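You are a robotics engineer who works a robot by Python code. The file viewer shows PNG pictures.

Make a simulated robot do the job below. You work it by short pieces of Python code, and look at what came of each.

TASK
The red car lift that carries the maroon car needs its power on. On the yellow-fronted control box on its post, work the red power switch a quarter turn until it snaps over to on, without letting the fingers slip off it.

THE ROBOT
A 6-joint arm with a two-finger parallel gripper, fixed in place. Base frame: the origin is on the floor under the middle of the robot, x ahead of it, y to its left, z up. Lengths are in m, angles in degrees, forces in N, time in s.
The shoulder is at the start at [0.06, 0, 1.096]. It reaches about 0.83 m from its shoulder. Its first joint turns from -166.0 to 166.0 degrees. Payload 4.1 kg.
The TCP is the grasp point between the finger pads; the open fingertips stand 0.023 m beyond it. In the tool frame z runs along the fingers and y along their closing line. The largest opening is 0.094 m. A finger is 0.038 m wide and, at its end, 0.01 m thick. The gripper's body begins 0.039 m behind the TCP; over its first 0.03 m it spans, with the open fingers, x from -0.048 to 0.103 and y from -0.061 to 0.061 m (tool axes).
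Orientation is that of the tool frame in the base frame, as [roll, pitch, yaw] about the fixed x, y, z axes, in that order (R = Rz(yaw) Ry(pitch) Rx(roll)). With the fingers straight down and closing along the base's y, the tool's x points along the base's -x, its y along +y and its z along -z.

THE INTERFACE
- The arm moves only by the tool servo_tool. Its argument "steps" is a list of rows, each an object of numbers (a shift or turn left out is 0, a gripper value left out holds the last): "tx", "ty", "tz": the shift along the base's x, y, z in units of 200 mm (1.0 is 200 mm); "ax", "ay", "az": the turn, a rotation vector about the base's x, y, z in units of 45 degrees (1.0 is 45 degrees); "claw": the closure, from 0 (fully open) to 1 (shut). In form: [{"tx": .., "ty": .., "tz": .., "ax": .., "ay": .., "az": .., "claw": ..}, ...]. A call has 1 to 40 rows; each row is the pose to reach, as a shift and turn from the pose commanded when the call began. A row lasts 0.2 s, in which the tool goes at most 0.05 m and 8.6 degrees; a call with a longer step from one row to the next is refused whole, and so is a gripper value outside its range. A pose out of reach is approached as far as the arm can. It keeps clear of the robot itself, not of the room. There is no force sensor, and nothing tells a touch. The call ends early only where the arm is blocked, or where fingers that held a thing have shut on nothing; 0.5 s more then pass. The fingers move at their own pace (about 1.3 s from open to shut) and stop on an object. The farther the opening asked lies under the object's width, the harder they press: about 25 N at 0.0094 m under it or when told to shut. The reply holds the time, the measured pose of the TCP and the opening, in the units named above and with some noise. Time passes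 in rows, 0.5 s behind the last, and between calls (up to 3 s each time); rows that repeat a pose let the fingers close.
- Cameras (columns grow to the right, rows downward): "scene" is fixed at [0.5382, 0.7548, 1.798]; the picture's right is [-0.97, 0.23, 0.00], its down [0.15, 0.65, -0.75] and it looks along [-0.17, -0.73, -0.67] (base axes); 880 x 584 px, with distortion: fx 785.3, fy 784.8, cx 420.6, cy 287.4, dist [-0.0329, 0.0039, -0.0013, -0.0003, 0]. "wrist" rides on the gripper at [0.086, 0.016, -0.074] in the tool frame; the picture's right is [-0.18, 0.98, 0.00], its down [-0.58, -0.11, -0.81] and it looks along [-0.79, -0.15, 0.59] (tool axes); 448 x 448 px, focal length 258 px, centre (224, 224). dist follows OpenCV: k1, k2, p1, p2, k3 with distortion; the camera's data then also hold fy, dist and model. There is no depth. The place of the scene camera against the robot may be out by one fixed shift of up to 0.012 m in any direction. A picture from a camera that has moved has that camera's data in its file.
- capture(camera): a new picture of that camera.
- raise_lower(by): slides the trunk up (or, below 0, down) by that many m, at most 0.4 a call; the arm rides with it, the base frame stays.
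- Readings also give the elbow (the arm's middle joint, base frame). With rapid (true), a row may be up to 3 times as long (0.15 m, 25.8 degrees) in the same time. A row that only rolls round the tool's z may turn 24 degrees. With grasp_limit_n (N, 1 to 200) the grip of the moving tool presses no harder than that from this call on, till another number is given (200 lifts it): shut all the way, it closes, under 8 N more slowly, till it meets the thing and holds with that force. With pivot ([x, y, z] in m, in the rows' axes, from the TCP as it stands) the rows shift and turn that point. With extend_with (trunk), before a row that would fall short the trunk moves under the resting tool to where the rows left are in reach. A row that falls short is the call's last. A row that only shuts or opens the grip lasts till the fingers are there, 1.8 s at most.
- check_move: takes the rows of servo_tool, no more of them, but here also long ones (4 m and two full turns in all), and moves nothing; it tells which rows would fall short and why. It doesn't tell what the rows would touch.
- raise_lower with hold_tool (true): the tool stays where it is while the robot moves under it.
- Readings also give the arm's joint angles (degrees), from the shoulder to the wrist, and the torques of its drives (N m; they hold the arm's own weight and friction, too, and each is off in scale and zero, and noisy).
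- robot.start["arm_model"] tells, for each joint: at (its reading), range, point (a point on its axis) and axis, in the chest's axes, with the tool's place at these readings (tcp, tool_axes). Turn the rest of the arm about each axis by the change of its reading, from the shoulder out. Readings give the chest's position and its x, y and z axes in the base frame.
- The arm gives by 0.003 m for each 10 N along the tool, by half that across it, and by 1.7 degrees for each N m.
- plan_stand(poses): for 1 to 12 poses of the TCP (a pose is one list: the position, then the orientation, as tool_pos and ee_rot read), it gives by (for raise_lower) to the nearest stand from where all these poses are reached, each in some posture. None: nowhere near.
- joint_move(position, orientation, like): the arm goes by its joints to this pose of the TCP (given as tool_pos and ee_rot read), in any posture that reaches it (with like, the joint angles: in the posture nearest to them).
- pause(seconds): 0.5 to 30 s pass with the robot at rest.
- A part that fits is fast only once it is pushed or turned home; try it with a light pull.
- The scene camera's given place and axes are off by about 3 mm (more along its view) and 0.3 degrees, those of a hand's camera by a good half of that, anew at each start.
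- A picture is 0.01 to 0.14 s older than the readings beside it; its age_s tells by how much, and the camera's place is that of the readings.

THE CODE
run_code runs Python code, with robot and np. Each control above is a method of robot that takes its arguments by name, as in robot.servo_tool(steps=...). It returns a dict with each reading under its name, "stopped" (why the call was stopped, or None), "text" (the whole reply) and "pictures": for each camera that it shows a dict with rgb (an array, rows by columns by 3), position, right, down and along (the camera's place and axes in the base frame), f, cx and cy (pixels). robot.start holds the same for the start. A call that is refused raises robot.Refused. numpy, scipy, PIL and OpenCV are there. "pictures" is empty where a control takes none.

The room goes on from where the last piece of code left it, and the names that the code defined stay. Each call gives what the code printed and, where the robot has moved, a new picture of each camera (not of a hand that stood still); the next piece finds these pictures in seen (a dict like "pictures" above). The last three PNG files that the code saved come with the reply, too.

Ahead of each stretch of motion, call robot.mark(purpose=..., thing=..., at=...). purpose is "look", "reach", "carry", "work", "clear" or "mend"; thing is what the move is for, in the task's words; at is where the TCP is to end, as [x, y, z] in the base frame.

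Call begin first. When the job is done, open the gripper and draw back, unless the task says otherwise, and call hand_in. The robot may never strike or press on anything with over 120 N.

Request:
begin()

```text
The code runs in /workdir/runs/start0.
t: 0.0
tool_pos: [0.2969, 0.0074, 1.3791]
ee_rot: [-179.9, 0.0, -180.0]
width: 0.0943
joint angles: [-2.0, -18.4, 0.0, 87.7, 0.0, 110.7, 2.0]
joint torques: [-0.2, -5.08, 0.51, -6.67, -0.01, 0.07, -0.04]
elbow: [0.0001, -0.002, 1.4032]
trunk travel left (down, up): [-0.526, 0.064]
chest position: [0.0004, -0.0012, 1.0958]
chest axes: [[1.0, -0.0002, 0.0], [0.0002, 1.0, -0.0001], [0.0, 0.0001, 1.0]]
at 0 s; pictures: scene, wrist
```

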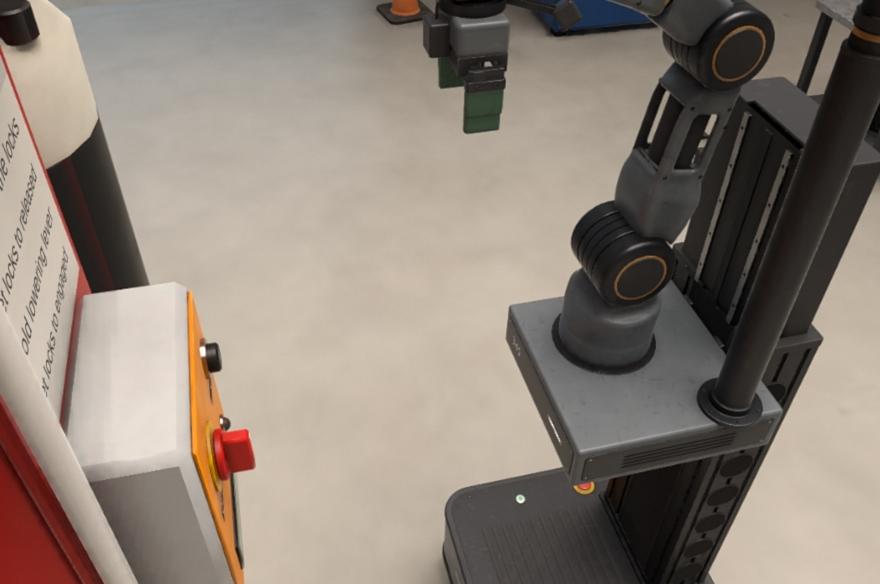

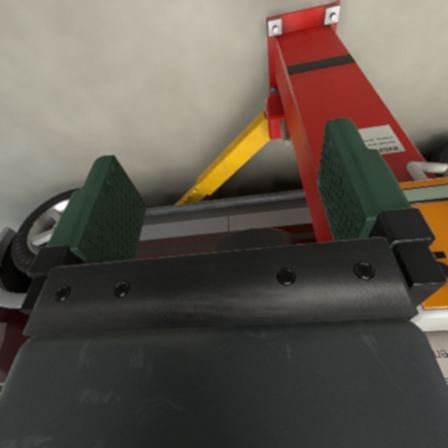

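```python
from PIL import Image
import cv2
s=robot.start
print({k:v for k,v in s.items() if k not in('pictures',)})
for c,p in s['pictures'].items():
    print(c,{k:v for k,v in p.items() if k!='rgb'})
im=Image.fromarray(s['pictures']['scene']['rgb'])
im.crop((130,270,330,584)).resize((800,1256),Image.BICUBIC).save('a.png')
im=Image.fromarray(s['pictures']['wrist']['rgb'])
im.resize((1120,1120),Image.BICUBIC).rotate(180).save('b.png')
```

```text
{'stopped': None, 'text': 't: 0.0\ntool_pos: [0.2969, 0.0074, 1.3791]\nee_rot: [-179.9, 0.0, -180.0]\nwidth: 0.0943\njoint angles: [-2.0, -18.4, 0.0, 87.7, 0.0, 110.7, 2.0]\njoint torques: [-0.2, -5.08, 0.51, -6.67, -0.01, 0.07, -0.04]\nelbow: [0.0001, -0.002, 1.4032]\ntrunk travel left (down, up): [-0.526, 0.064]\nchest position: [0.0004, -0.0012, 1.0958]\nchest axes: [[1.0, -0.0002, 0.0], [0.0002, 1.0, -0.0001], [0.0, 0.0001, 1.0]]', 't': 0.0, 'tool_pos': [0.2969, 0.0074, 1.3791], 'ee_rot': [-179.9, 0.0, -180.0], 'width': 0.0943, 'joint angles': [-2.0, -18.4, 0.0, 87.7, 0.0, 110.7, 2.0], 'joint torques': [-0.2, -5.08, 0.51, -6.67, -0.01, 0.07, -0.04], 'elbow': [0.0001, -0.002, 1.4032], 'trunk travel left (down, up)': [-0.526, 0.064], 'chest position': [0.0004, -0.0012, 1.0958], 'chest axes': [[1.0, -0.0002, 0.0], [0.0002, 1.0, -0.0001], [0.0, 0.0001, 1.0]], 'arm_model': {'at': [-1.96, -18.44, 0.0, 87.7, 0.01, 110.74, 1.97], 'range': [[-164.0, 164.0], [-84.0, 118.0], [0.0, 0.0], [2.0, 147.0], [-164.0, 164.0], [-115.0, 115.0], [-172.0, 172.0]], 'point': [[0.06, -0.0001, -0.1608], [0.06, -0.0001, 0.0001], [0.0304, -0.0011, 0.0889], [-0.0043, -0.0023, 0.3077], [0.0836, 0.0007, 0.3797], [0.2977, 0.008, 0.4608], [0.2977, 0.0081, 0.3908]], 'axis': [[0.0, 0.0001, -1.0], [-0.0342, 0.9994, 0.0001], [0.0, 0.0, 0.0], [-0.0342, 0.9994, 0.0001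], [0.9347, 0.0319, 0.3541], [-0.0343, 0.9994, 0.0002], [-0.0001, 0.0002, -1.0]], 'slides': [False, False, False, False, False, False, False], 'tcp': [0.2977, 0.0081, 0.2838], 'tool_axes': [[-1.0, 0.0001, 0.0001], [0.0001, 1.0, 0.0002], [-0.0001, 0.0002, -1.0]]}}
scene {'position': array([0.5382, 0.7548, 1.798 ]), 'right': array([-0.9728,  0.2318,  0.    ]), 'down': array([ 0.1544,  0.648 , -0.7458]), 'along': array([-0.1729, -0.7255, -0.6661]), 'f': 785.3, 'cx': 420.6, 'cy': 287.4, 'fy': 784.8, 'dist': array([-0.0329,  0.0039, -0.0013, -0.0003,  0.    ]), 'model': 'radial', 'age_s': 0.024}
wrist {'position': array([0.2111, 0.0255, 1.4547]), 'right': array([1.844e-01, 9.828e-01, 6.000e-04]), 'down': array([ 0.5823, -0.1097,  0.8056]), 'along': array([ 0.7917, -0.1482, -0.5926]), 'f': 257.7, 'cx': 224.0, 'cy': 224.0, 'age_s': 0.024}
at 0 s; pictures: a.png, b.png
```

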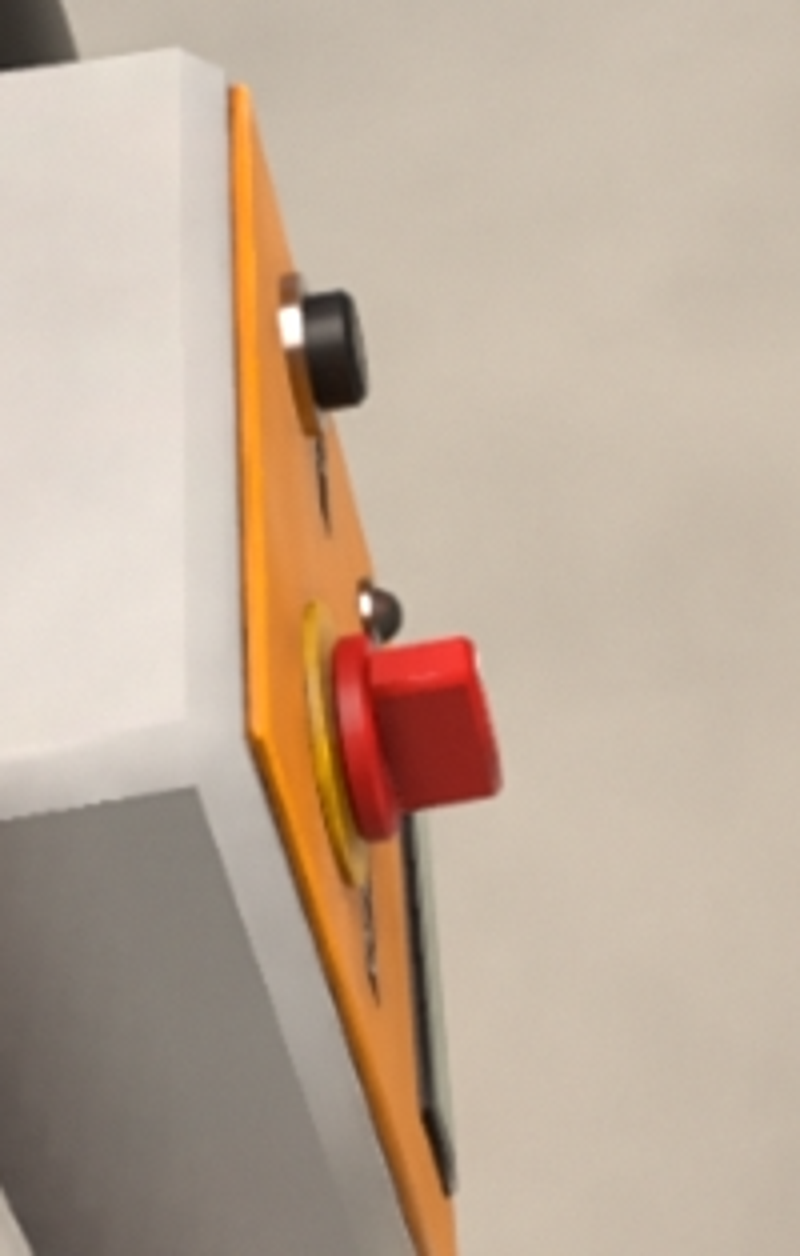

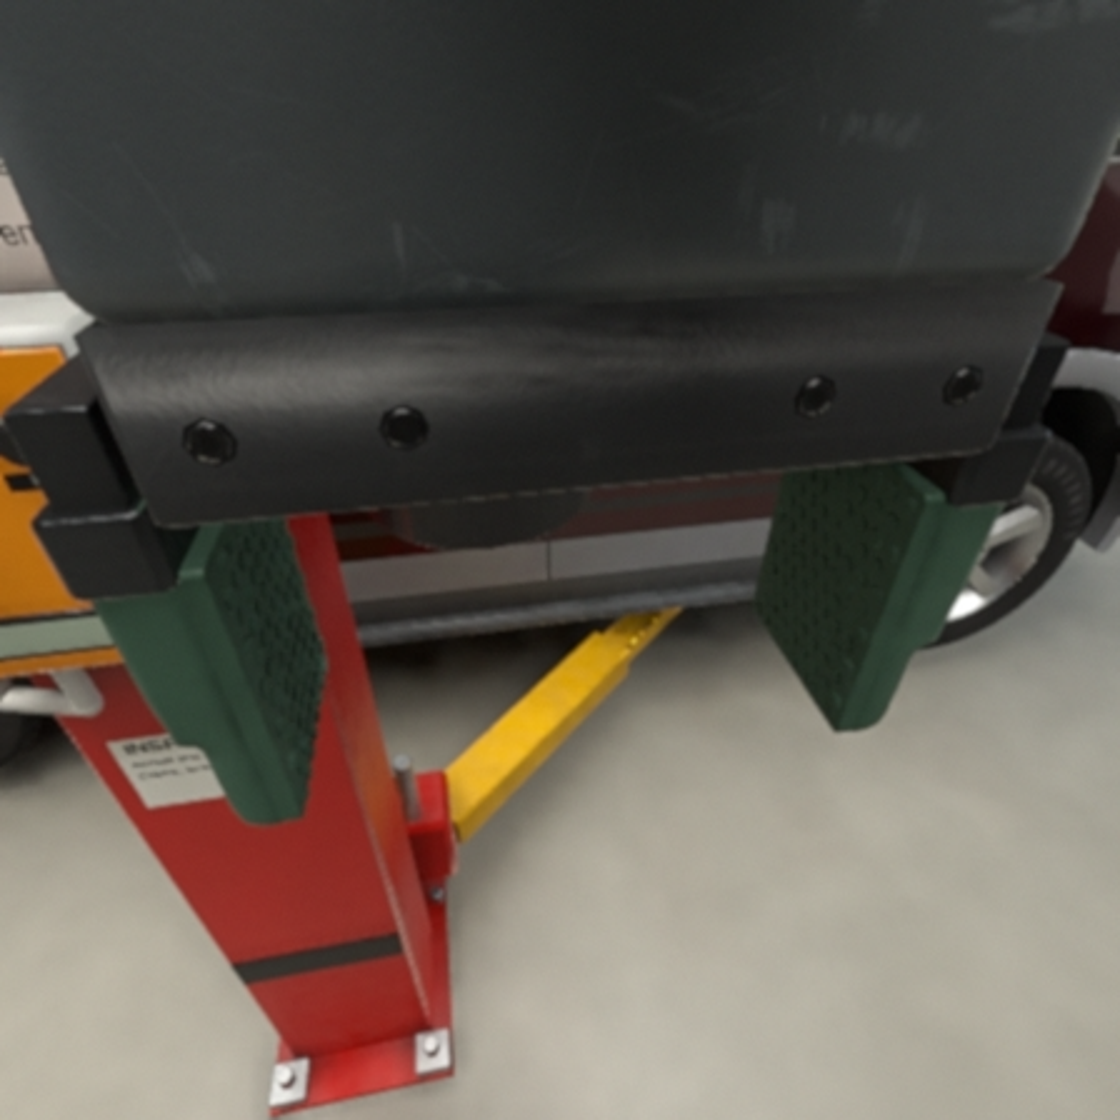

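```python
from scipy.spatial.transform import Rotation as Rot
def ray(p,u,v):
    if 'dist' in p:
        K=np.array([[p['f'],0,p['cx']],[0,p['fy'],p['cy']],[0,0,1]])
        x,y=cv2.undistortPoints(np.array([[[u,v]]],float),K,np.array(p['dist'],float))[0,0]
    else: x,y=(u-p['cx'])/p['f'],(v-p['cy'])/p['f']
    d=np.array(p['along'])+x*np.array(p['right'])+y*np.array(p['down'])
    return np.array(p['position'],float),d/np.linalg.norm(d)
def proj(p,X):
    X=np.atleast_2d(X)-p['position']
    c=np.stack([X@p['right'],X@p['down'],X@p['along']],1)
    K=np.array([[p['f'],0,p['cx']],[0,p.get('fy',p['f']),p['cy']],[0,0,1]])
    return cv2.projectPoints(c,np.zeros(3),np.zeros(3),K,np.array(p.get('dist',np.zeros(5)),float))[0][:,0]
def tri(rs):
    A=sum(np.eye(3)-np.outer(d,d) for o,d in rs); b=sum((np.eye(3)-np.outer(d,d))@o for o,d in rs)
    X=np.linalg.solve(A,b); return X,[np.linalg.norm(np.cross(X-o,d)) for o,d in rs]
def hit(r,P,n):
    o,d=r; n=np.array(n,float); return o+d*((np.array(P)-o)@n)/(d@n)
S0=s['pictures']['scene'];W0=s['pictures']['wrist']
X,e=tri([ray(S0,190.5,291.5),ray(W0,422.5,309)]);print(X,e)
for nm,uv in dict(nearcorner=(195,454),boxback_far=(84,294),boxfront_far=(175,282),boxfront_near=(176.5,450),backnear=(66,440)).items():
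    print(nm,hit(ray(S0,*uv),X,[0,0,1]))
Y=hit(ray(S0,195,454),X,[0,0,1]); t=(Y-X)/np.linalg.norm(Y-X); n=np.cross([0,0,1],t); print(t,n,np.linalg.norm(Y-X))
print('switch base',hit(ray(S0,213,455),X,n),'button',hit(ray(S0,204,357),X,n))
# post's floor plate in wrist picture
a=hit(ray(W0,267,17),[0,0,0.01],[0,0,1]);b=hit(ray(W0,339,2),[0,0,0.01],[0,0,1]);print(a,b,np.degrees(np.arctan2(*(b-a)[[1,0]])))
Image.fromarray(S0['rgb']).resize((1760,1168),Image.BICUBIC).save('a.png')
```

```text
[0.61225134 0.22543044 1.34288817] [np.float64(0.005346179381594707), np.float64(0.005346179381594895)]
nearcorner [0.61582393 0.39408986 1.34288817]
boxback_far [0.70585202 0.20009214 1.34288817]
boxfront_far [0.62851292 0.20223816 1.34288817]
boxfront_near [0.62856095 0.38758475 1.34288817]
backnear [0.70633986 0.36061152 1.34288817]
[0.0211775  0.99977573 0.        ] [-0.99977573  0.0211775   0.        ] 0.16869726232638915
switch base [0.61461038 0.33679906 1.26504822] button [0.61292321 0.25714905 1.29993954]
[0.62452169 0.1466     0.01      ] [0.62930116 0.45776855 0.01      ] 89.1200207441169
at 0 s; pictures: a.png
```

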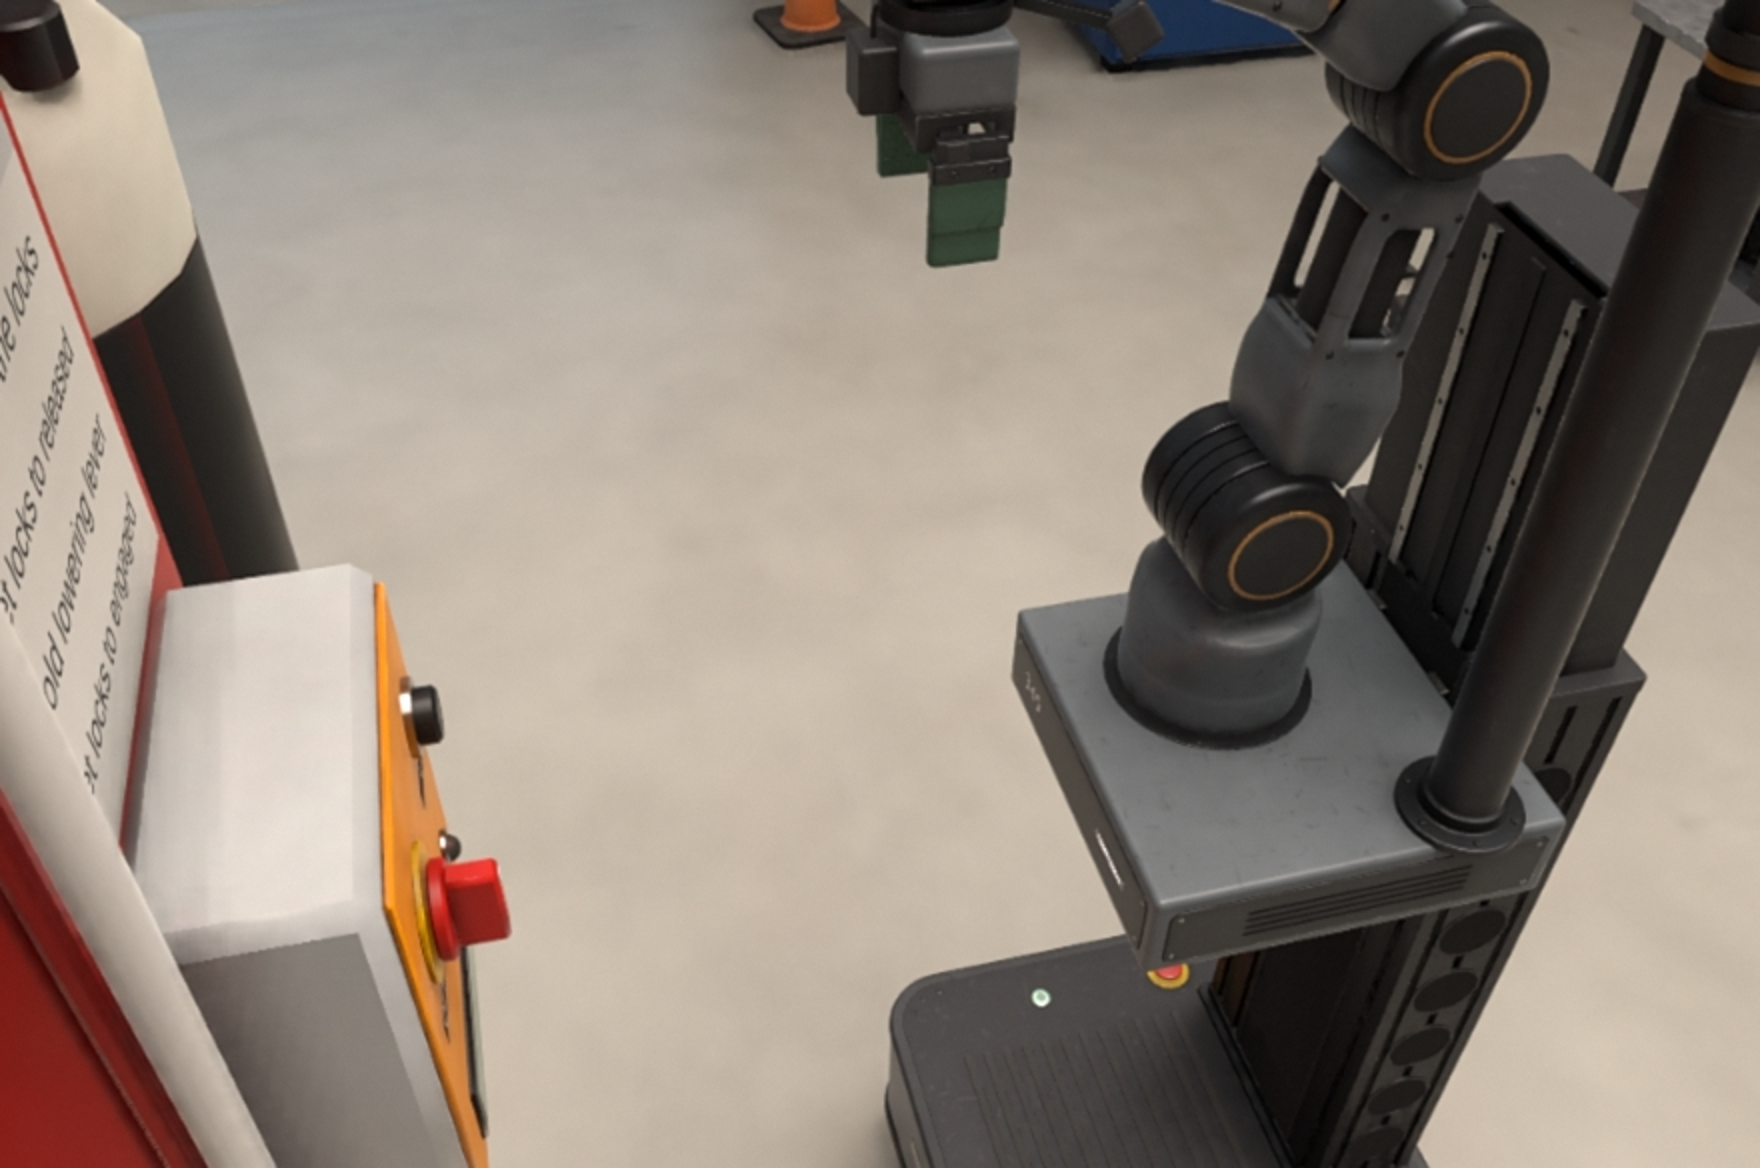

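```python
from scipy.optimize import least_squares
M=s['arm_model']
def fk(q,chest=np.array(s['chest position'])):
    R=np.eye(3);T=np.zeros(3)
    for i in range(7):
        a=np.array(M['axis'][i]);
        if np.linalg.norm(a)<.5: continue
        p=np.array(M['point'][i]);Ri=Rot.from_rotvec(a/np.linalg.norm(a)*np.radians(q[i]-M['at'][i])).as_matrix()
        T=T+R@(p-Ri@p);R=R@Ri
    return R@np.array(M['tcp'])+T+chest,R@np.array(M['tool_axes']).T
def ik(P,R,q0):
    def f(q):
        p,r=fk(q);return np.r_[(p-P)*5,Rot.from_matrix(r@R.T).as_rotvec(),q[2]]
    r=least_squares(f,q0);return r.x,r.cost
def Rof(r): return Rot.from_euler('xyz',r['ee_rot'],degrees=True).as_matrix()
def row(dp,rv,claw=None):
    d=dict(tx=dp[0]/.2,ty=dp[1]/.2,tz=dp[2]/.2,ax=np.degrees(rv[0])/45,ay=np.degrees(rv[1])/45,az=np.degrees(rv[2])/45)
    if claw is not None:d['claw']=claw
    return {k:float(v) for k,v in d.items()}
P0=np.array(s['tool_pos']);R0=Rof(s)
Rg=Rot.from_euler('z',-1,degrees=True).as_matrix()@np.array([[0,0,1],[0,1,0],[-1,0,0.]])
P1=np.array([0.475,0.35,1.285])
rv=Rot.from_matrix(Rg@R0.T).as_rotvec()
N=18;rows=[];q=np.array(M['at'])
for i in range(1,N+1):
    u=i/N;w=u*u*(3-2*u)
    rows.append(row((P1-P0)*w,rv*w,0.4*w))
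    q,c=ik(P0+(P1-P0)*w,Rot.from_rotvec(rv*w).as_matrix()@R0,q);print(q.round(0),round(c,6))
for a in(0,90,-90):
    print(a,ik(np.array([.58,.35,1.285]),Rot.from_euler('x',a,degrees=True).as_matrix()@Rg,q)[0].round(0))
print(robot.check_move(steps=rows)['text'])
```

```text
[ -3. -19.   0.  88.  -0. 110.   3.] 0.0
[ -5. -19.   0.  89.  -0. 107.   5.] 0.0
[ -9. -20.   0.  91.  -1. 103.   8.] 0.0
[-13. -21.  -0.  93.  -3.  97.  13.] 0.0
[-19. -22.   0.  95.  -6.  91.  18.] 0.0
[-25. -22.   0.  98. -10.  83.  24.] 0.0
[-31. -22.  -0. 100. -16.  75.  32.] 0.0
[-37. -20.  -0. 103. -24.  68.  41.] 0.0
[-42. -18.  -0. 105. -33.  61.  51.] 0.0
[-46. -15.  -0. 107. -45.  56.  62.] 0.0
[-50. -11.   0. 108. -57.  53.  74.] 0.0
[-52.  -7.  -0. 108. -69.  52.  86.] 0.0
[-54.  -2.  -0. 108. -80.  52.  97.] 0.0
[-55.   2.   0. 106. -89.  54. 105.] 0.0
[-56.   7.  -0. 105. -96.  56. 111.] 0.0
[ -56.   10.    0.  103. -101.   58.  115.] 0.0
[ -56.   12.   -0.  102. -104.   60.  118.] 0.0
[ -56.   13.   -0.  102. -105.   60.  119.] 0.0
0 [ -46.   25.    0.   85. -107.   50.  116.]
90 [ -46.   24.   -0.   85. -107.   48.  205.]
-90 [ -46.   24.    0.   86. -110.   50.   28.]
every row is in reach
at 0 s; pictures: scene, wrist
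```

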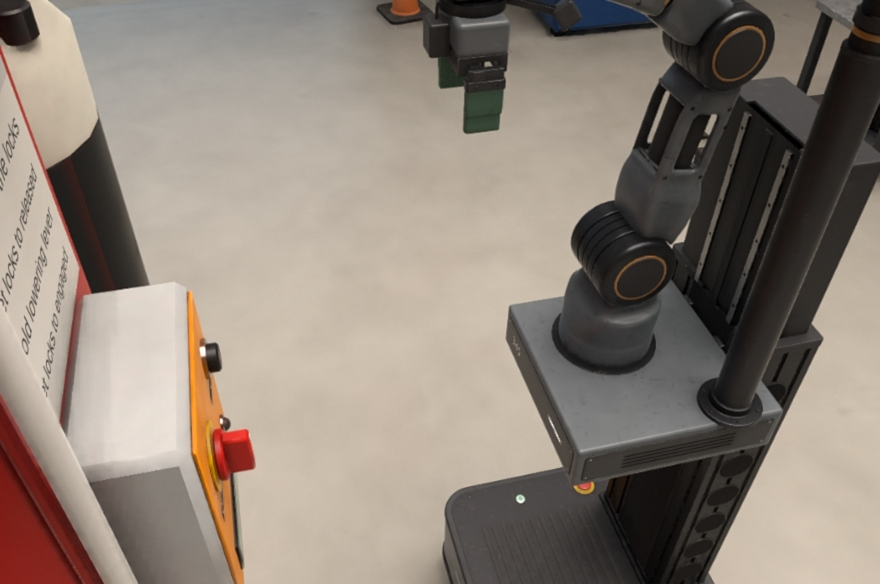

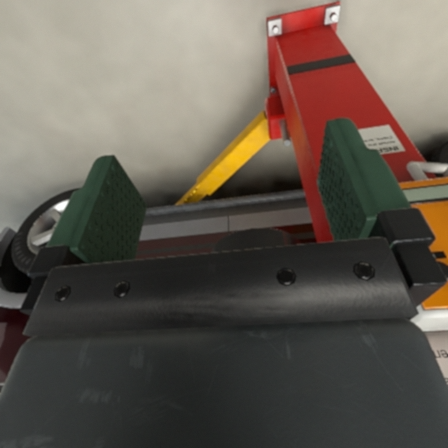

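```python
Rg=Rot.from_euler('z',-1,degrees=True).as_matrix()@np.array([[0,0,1],[0,-1,0],[1,0,0.]])
def prof(N,k):
    v=np.minimum(1,np.minimum(np.arange(1,N+1),np.arange(N,0,-1))/(k+1));return np.cumsum(v)/v.sum()
rv=Rot.from_matrix(Rg@R0.T).as_rotvec();th=np.linalg.norm(rv)
if rv[0]>0: rv=-rv/th*(2*np.pi-th)
print(np.degrees(rv))
rows=[];q=np.array(M['at'])
for w in prof(25,3):
    rows.append(row((P1-P0)*w,rv*w,0.4*w))
    q,c=ik(P0+(P1-P0)*w,Rot.from_rotvec(rv*w).as_matrix()@R0,q);print(q.round(0),round(c,6))
for a in(0,90,-90):
    print(a,ik(np.array([.58,.35,1.285]),Rot.from_euler('x',a,degrees=True).as_matrix()@Rg,q)[0].round(0))
print(robot.check_move(steps=rows)['text'])
```

```text
[-126.72630534    1.21652257  126.72630534]
[ -4. -18.  -0.  88.  -2. 111.   2.] 0.0
[ -8. -18.  -0.  88.  -5. 110.   2.] 0.0
[-13. -16.  -0.  88.  -9. 110.   2.] 0.0
[-20. -15.  -0.  88. -15. 110.   1.] 0.0
[-26. -13.   0.  88. -21. 110.  -1.] 0.0
[-31. -11.  -0.  88. -26. 109.  -3.] 0.0
[-36.  -8.  -0.  88. -31. 109.  -5.] 0.0
[-40.  -6.  -0.  88. -36. 109.  -8.] 0.0
[-43.  -4.  -0.  89. -41. 108. -11.] 0.0
[-46.  -2.  -0.  89. -46. 107. -14.] 0.0
[-49.  -0.   0.  90. -51. 106. -18.] 0.0
[-51.   2.   0.  91. -56. 104. -22.] 0.0
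[-53.   3.  -0.  92. -60. 102. -25.] 0.0
[-55.   5.   0.  93. -65. 100. -29.] 0.0
[-56.   6.   0.  94. -69.  97. -33.] 0.0
[-57.   7.  -0.  95. -73.  94. -36.] 0.0
[-58.   8.   0.  96. -78.  91. -40.] 0.0
[-58.   9.  -0.  98. -82.  87. -43.] 0.0
[-58.  10.   0.  99. -86.  83. -47.] 0.0
[-58.  11.   0. 100. -90.  79. -50.] 0.0
[-58.  11.   0. 101. -95.  74. -53.] 0.0
[-57.  12.   0. 101. -99.  69. -57.] 0.0
[ -57.   12.    0.  102. -102.   65.  -59.] 0.0
[ -56.   13.    0.  102. -104.   62.  -61.] 0.0
[ -56.   13.    0.  102. -105.   60.  -61.] 0.0
0 [ -46.   25.   -0.   85. -107.   50.  -64.]
90 [ -46.   24.   -0.   85. -107.   48.   25.]
-90 [ -46.   24.   -0.   86. -110.   50. -152.]
every row is in reach
at 0 s; pictures: scene, wrist
```

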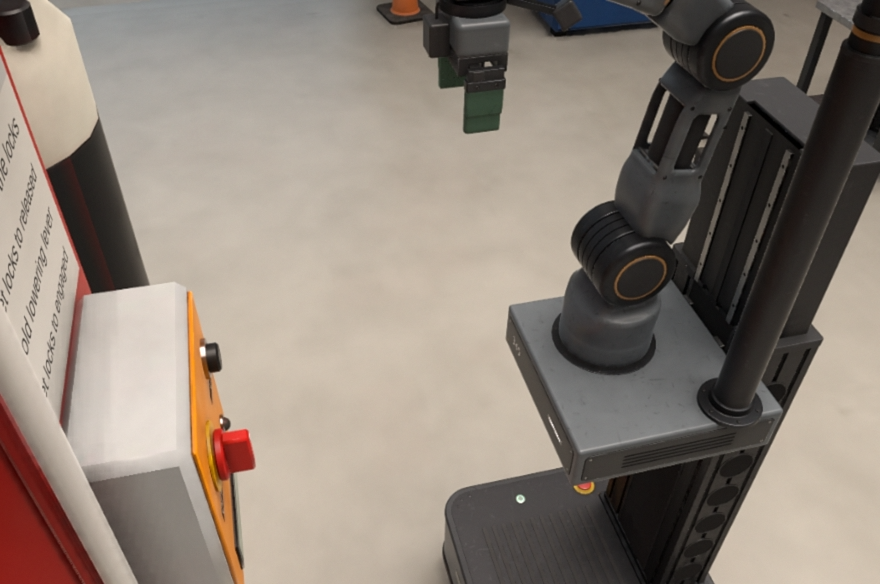

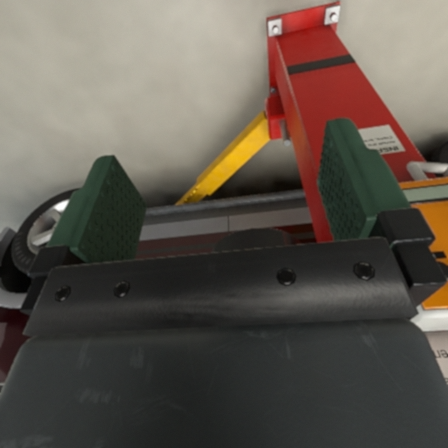

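```python
P1=np.array([0.485,0.35,1.29])
rows=[row((P1-P0)*w,rv*w,0.4*w) for w in prof(25,3)]
robot.mark(purpose="reach",thing="red power switch",at=P1.tolist())
r=robot.servo_tool(steps=rows);print(r['text'])
```

```text
t: 5.5
tool_pos: [0.4854, 0.3517, 1.2916]
ee_rot: [-24.6, -90.0, -156.5]
width: 0.056
joint angles: [-55.0, 13.7, 0.0, 99.5, -105.1, 59.2, -62.4]
joint torques: [0.02, -20.12, 0.44, -7.62, -1.02, 0.73, -0.03]
elbow: [0.1246, 0.0913, 1.3924]
joints allow a turn about the tool's z of: [230.0, -110.0]
trunk travel left (down, up): [-0.526, 0.064]
chest position: [0.0004, -0.0012, 1.0958]
chest axes: [[1.0, 0.0, 0.0], [0.0, 1.0, -0.0001], [0.0, 0.0001, 1.0]]
at 6 s; pictures: scene, wrist
```

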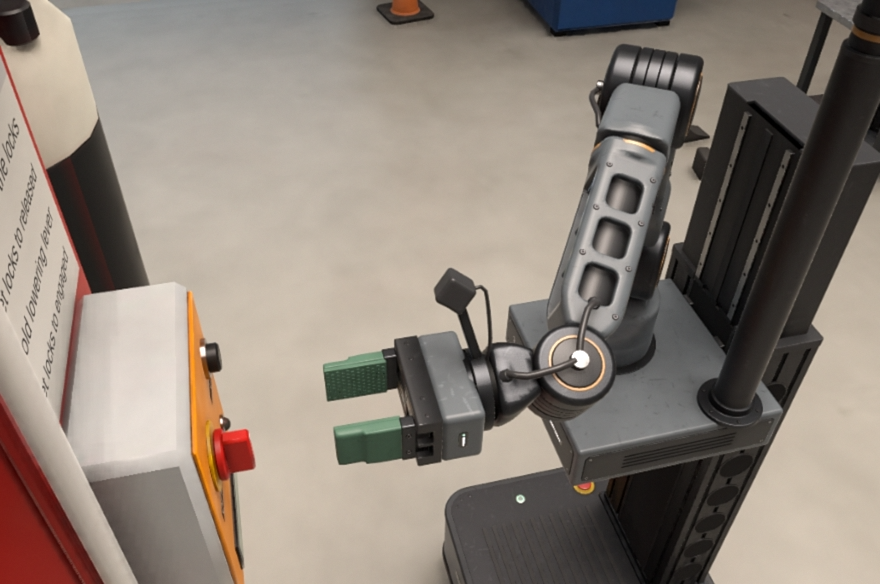

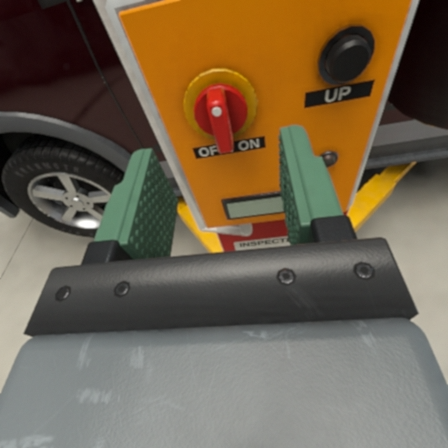

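```python
def avg(cam,n=6):
    ps=[robot.capture(camera=cam)['pictures'][cam] for _ in range(n)]
    p=dict(ps[0]);p['rgb']=np.mean([x['rgb'] for x in ps],0).astype(np.uint8)
    for k in('position','right','down','along'):p[k]=np.mean([x[k] for x in ps],0)
    print(cam,np.std([x['position'] for x in ps],0))
    return p
def crop(p,box,k,name,pts=None):
    im=np.array(Image.fromarray(p['rgb']).crop(box).resize(((box[2]-box[0])*k,(box[3]-box[1])*k),Image.BICUBIC))
    if pts is not None:
        for u,v in pts: cv2.circle(im,(int(round((u+.5-box[0])*k)),int(round((v+.5-box[1])*k))),2,(0,255,255),-1)
    Image.fromarray(im).save(name)
S1=avg('scene');W1=avg('wrist')
print({k:v for k,v in W1.items() if k!='rgb'})
crop(W1,(170,55,280,175),10,'a.png');crop(S1,(190,405,280,505),12,'b.png');crop(W1,(90,0,448,270),4,'c.png')
```

```text
scene [1.11022302e-16 0.00000000e+00 0.00000000e+00]
wrist [0.00000000e+00 5.55111512e-17 0.00000000e+00]
{'position': array([0.4109, 0.3376, 1.3774]), 'right': array([-0.0195, -0.9825, -0.1853]), 'down': array([-0.8029,  0.1259, -0.5827]), 'along': array([ 0.5959,  0.1375, -0.7912]), 'f': 257.7, 'cx': 224.0, 'cy': 224.0, 'age_s': 0.041}
at 6 s; pictures: a.png, b.png, c.png
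```

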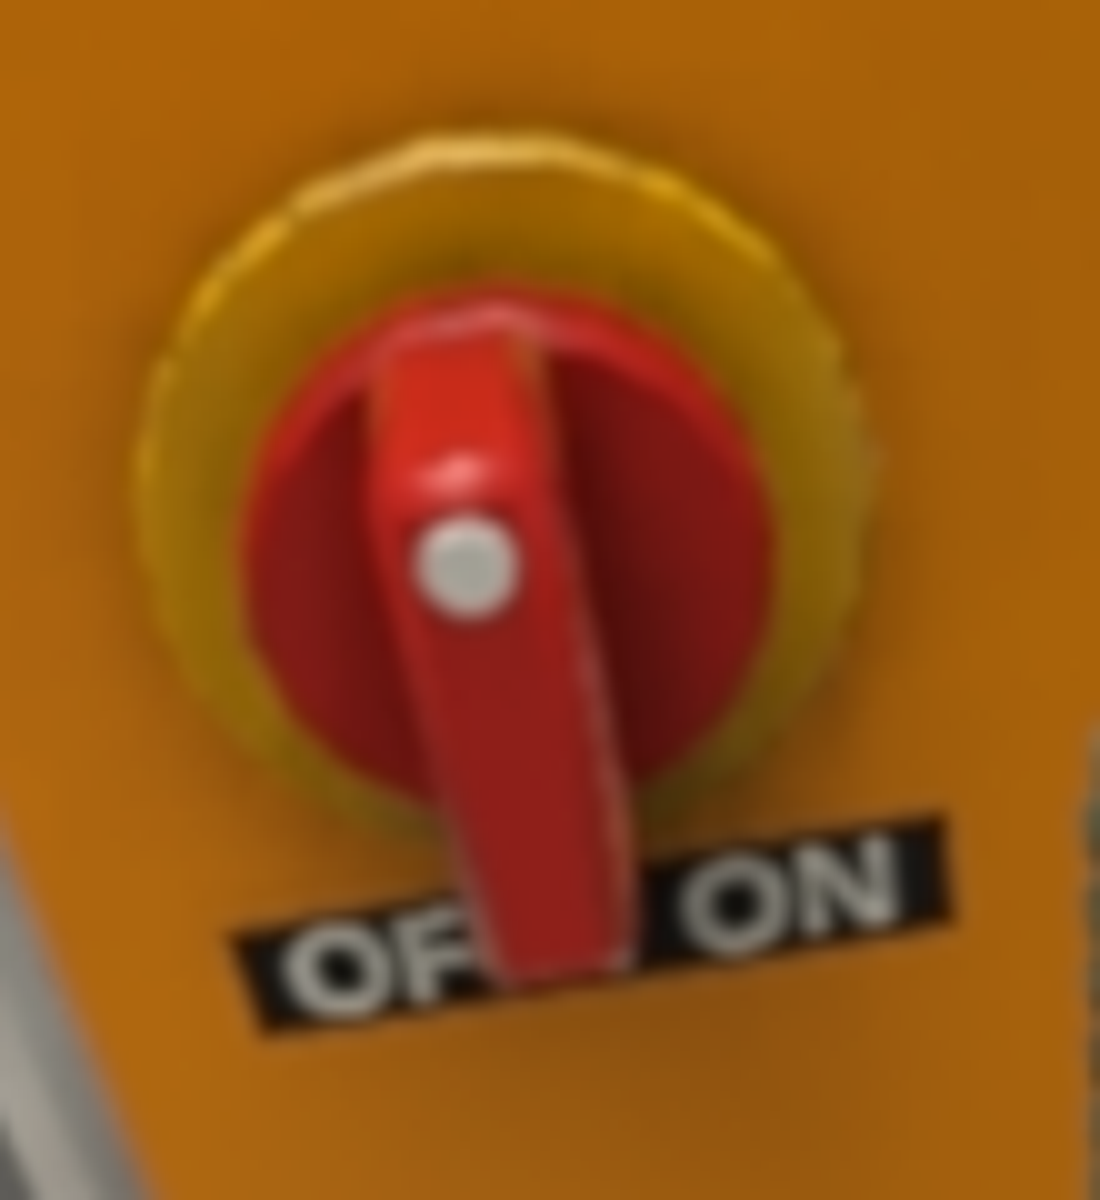

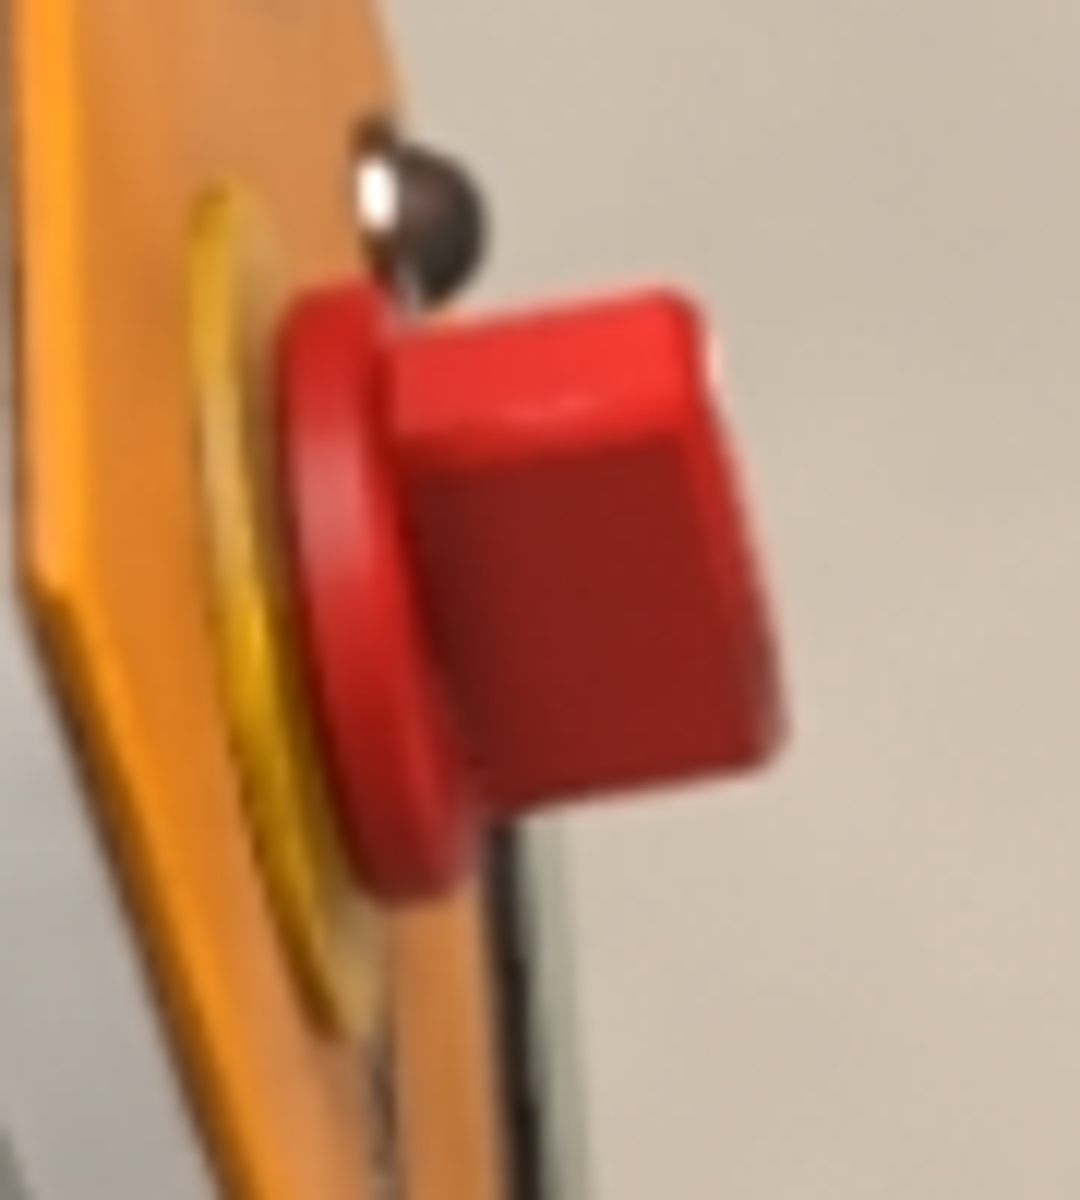

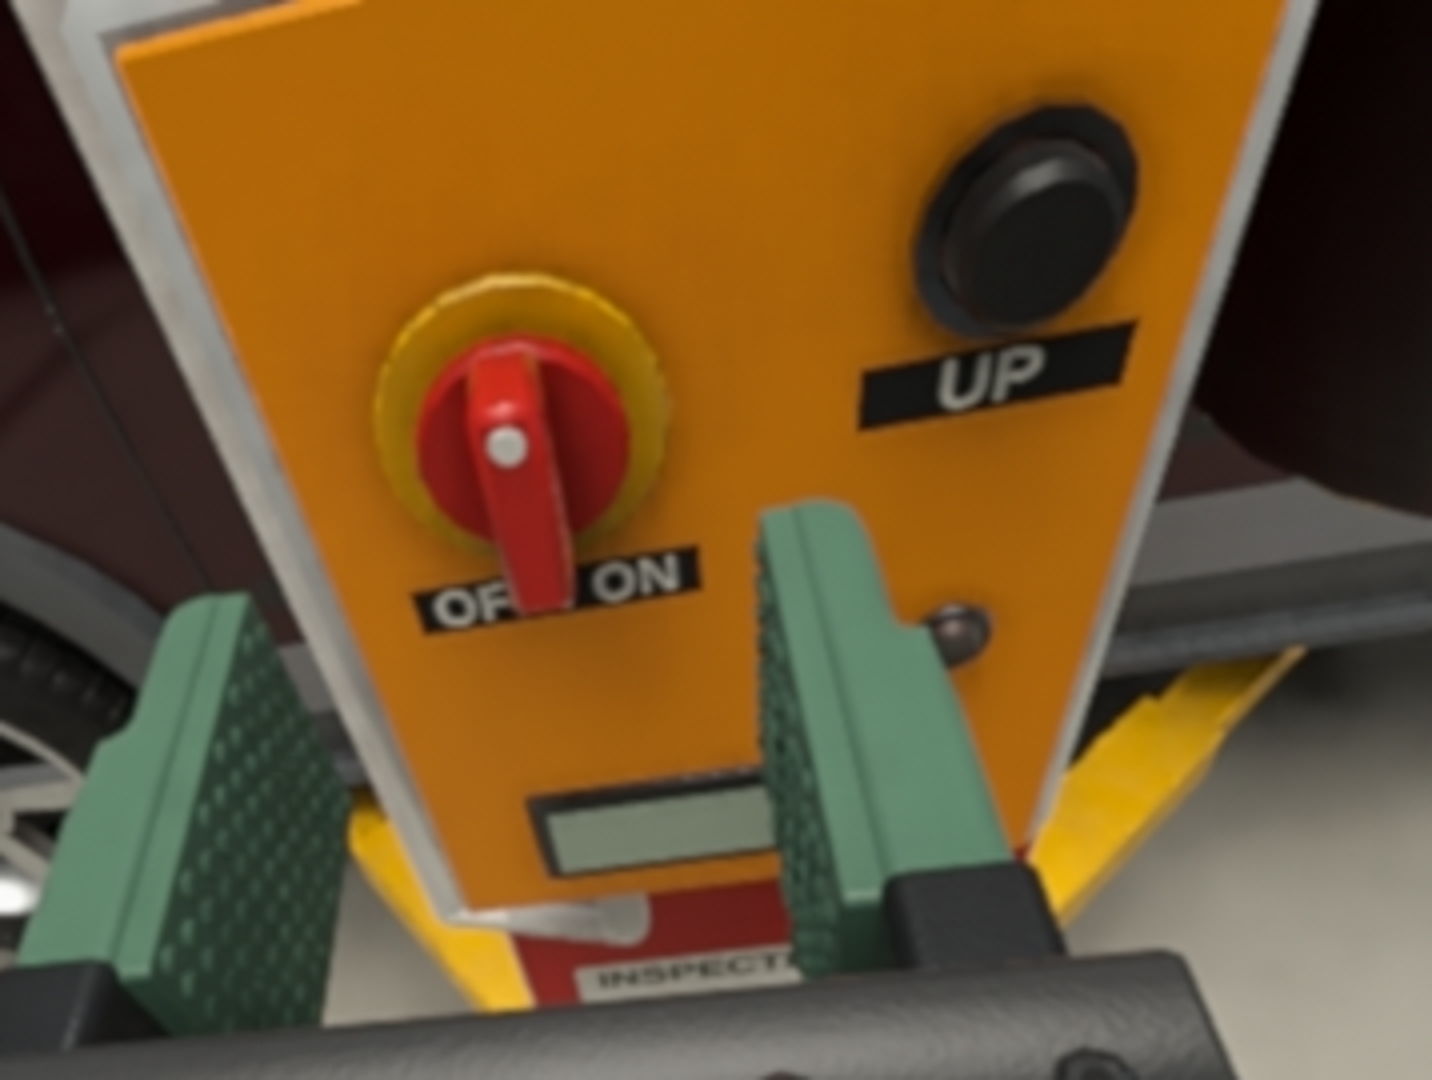

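```python
def px(box,k,x,y): return (box[0]+x/k-.5,box[1]+y/k-.5)
A=lambda x,y:px((170,55),10,x,y);B=lambda x,y:px((190,405),12,x,y);C=lambda x,y:px((90,0),4,x,y)
print('dot',tri([ray(W1,*A(467,567)),ray(S1,*B(712,358))]))
print('corner',tri([ray(W1,*C(120,62)),ray(S1,*B(72,595))]))
print('ring',tri([ray(W1,*A(505,500)),ray(S1,*B(300,612))]))
print('disc',tri([ray(W1,*A(508,555)),ray(S1,*B(378,595))]))
print('lamp',tri([ray(W1,*C(957,636)),ray(S1,*B(410,222))]))
print('button',tri([ray(W1,*C(1040,240)),ray(S1,219,357)]))
P=np.array(r['tool_pos']);R=Rof(r)
pts=np.array([P+R@np.array([sx*.019,sy*(r['width']/2+t),.023]) for sx in(-1,1) for sy in(-1,1) for t in (0,.01)])
crop(S1,(300,330,440,480),8,'a.png',proj(S1,pts));crop(W1,(90,100,360,270),5,'b.png',proj(W1,pts))
# rectified face
def rect(p,x,y0=.42,z0=1.37,k=4000,w=900,h=1200):
    yy,zz=np.meshgrid(y0-np.arange(w)/k,z0-np.arange(h)/k)
    uv=proj(p,np.stack([np.full(yy.size,x),yy.ravel(),zz.ravel()],1)).reshape(h,w,2).astype(np.float32)
    return cv2.remap(p['rgb'],uv[...,0],uv[...,1],cv2.INTER_CUBIC)
Image.fromarray(rect(W1,.613)).save('c.png')
```

```text
dot (array([0.57835104, 0.3516388 , 1.29014761]), [np.float64(0.007819325957267509), np.float64(0.007819325957267578)])
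corner (array([0.61246226, 0.4018947 , 1.34276861]), [np.float64(0.006520738716513479), np.float64(0.006520738716513393)])
ring (array([0.60919307, 0.35274093, 1.27592188]), [np.float64(0.005681623522815804), np.float64(0.005681623522815572)])
disc (array([0.60379296, 0.35242534, 1.27494966]), [np.float64(0.006289139568326378), np.float64(0.0062891395683261865)])
lamp (array([0.60954829, 0.26024191, 1.2029195 ]), [np.float64(0.006199501230738119), np.float64(0.0061995012307383265)])
button (array([0.60021146, 0.26135506, 1.29356634]), [np.float64(0.005361488695257773), np.float64(0.005361488695257456)])
at 6 s; pictures: a.png, b.png, c.png
```

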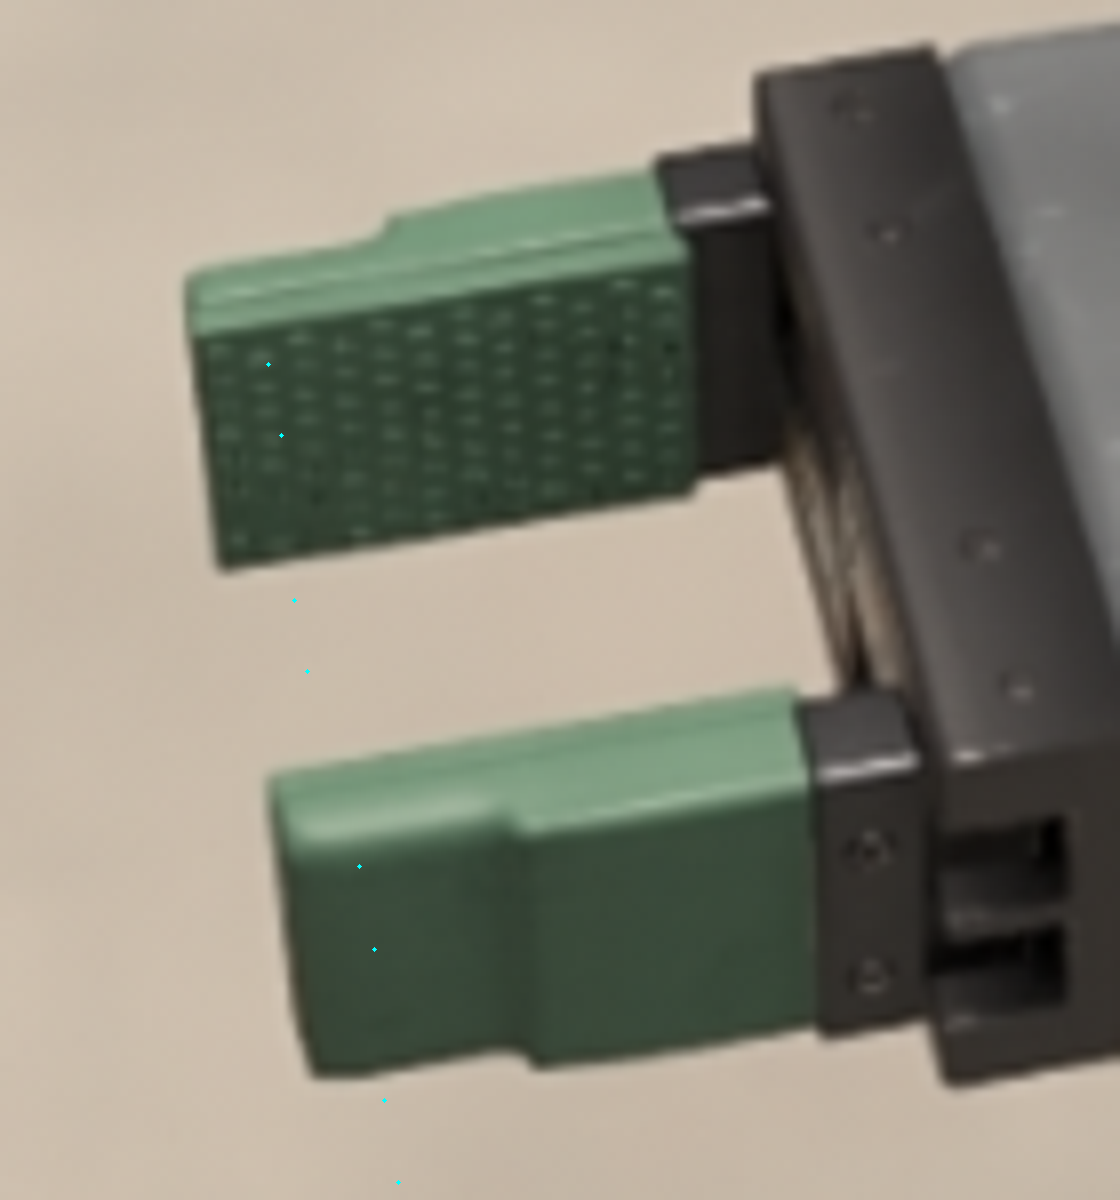

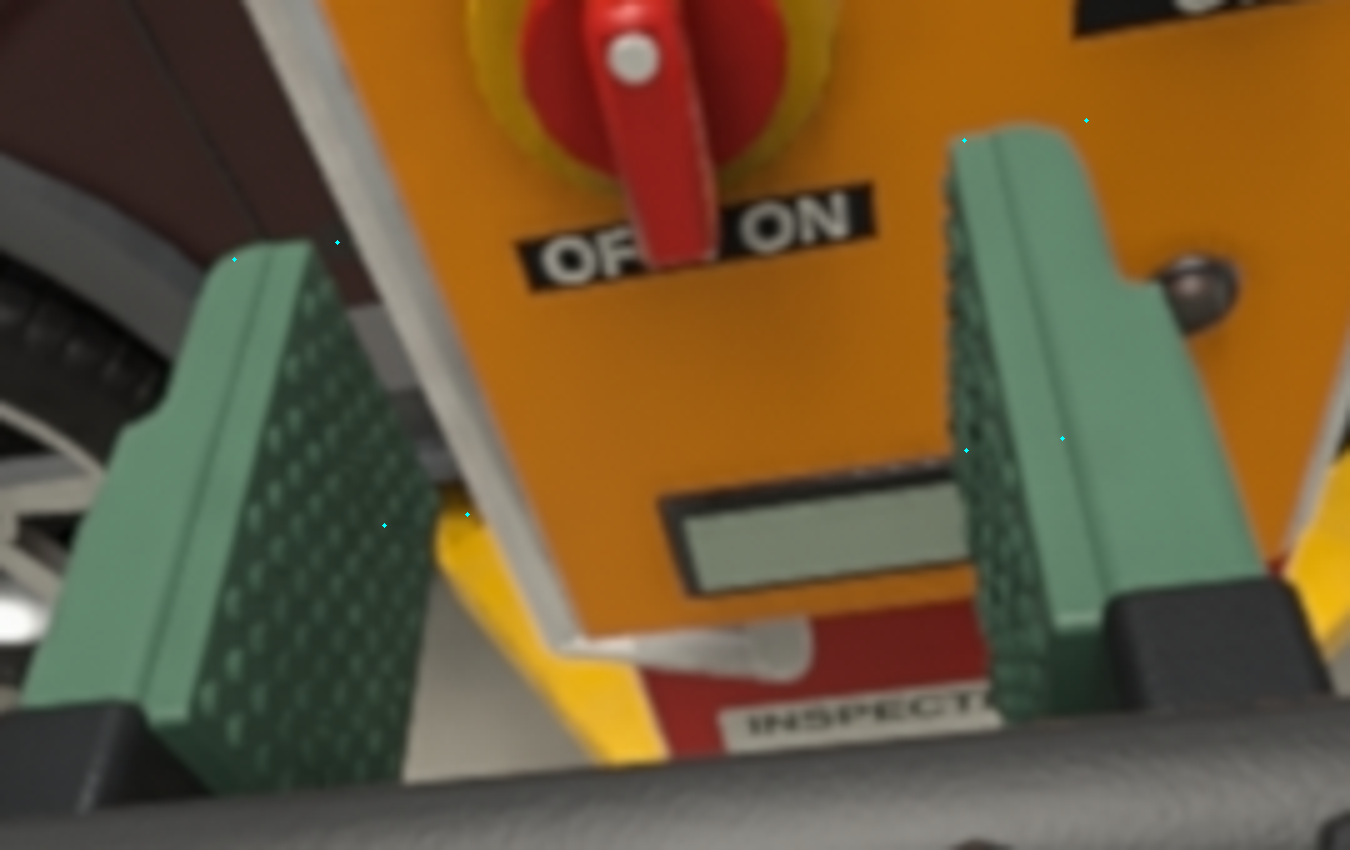

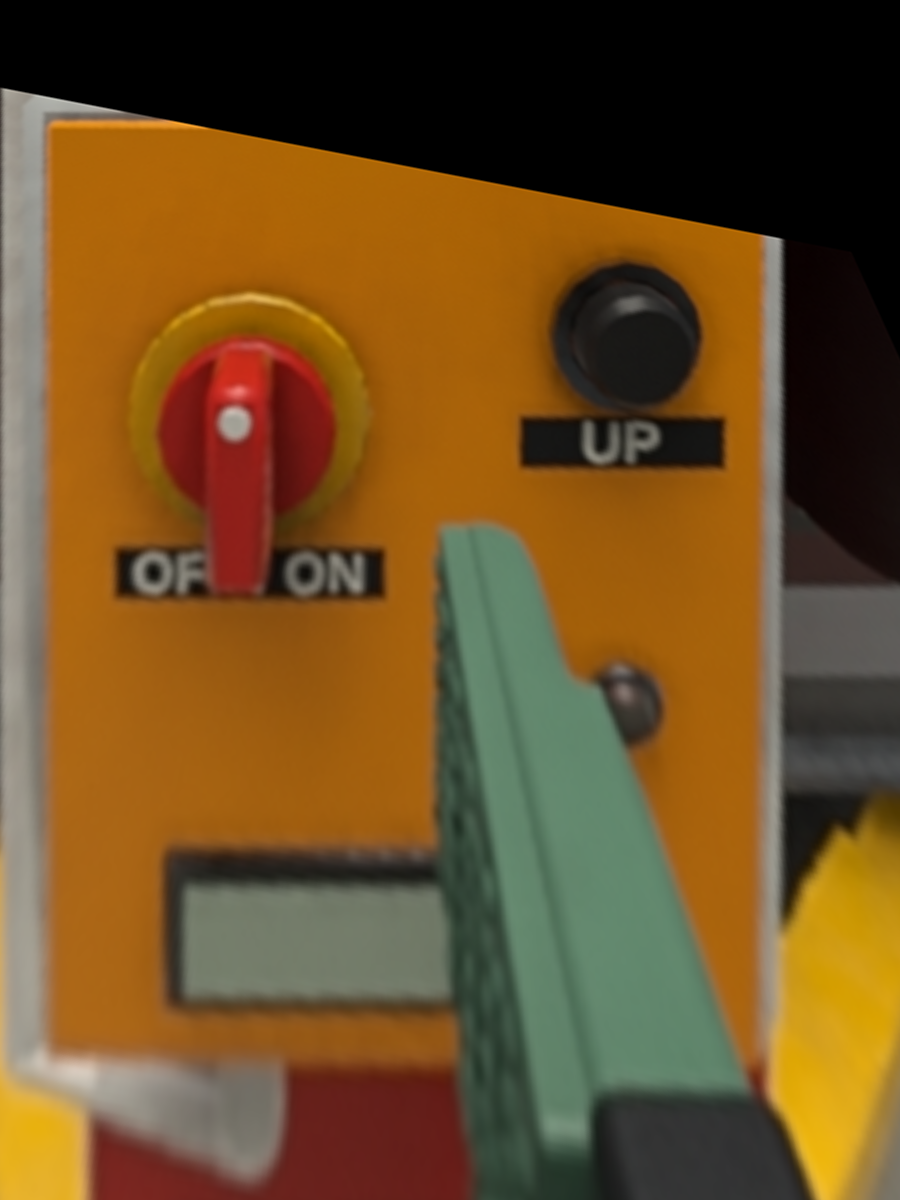

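```python
pts0=np.array([P0+R0@np.array([sx*.019,sy*(s['width']/2+t),.023]) for sx in(-1,1) for sy in(-1,1) for t in (0,.01)])
crop(S0,(415,20,535,150),8,'a.png',proj(S0,pts0));crop(W0,(40,100,448,330),4,'b.png',proj(W0,pts0))
crop(W1,(10,210,430,350),4,'c.png')
```

```text
at 6 s; pictures: a.png, b.png, c.png
```

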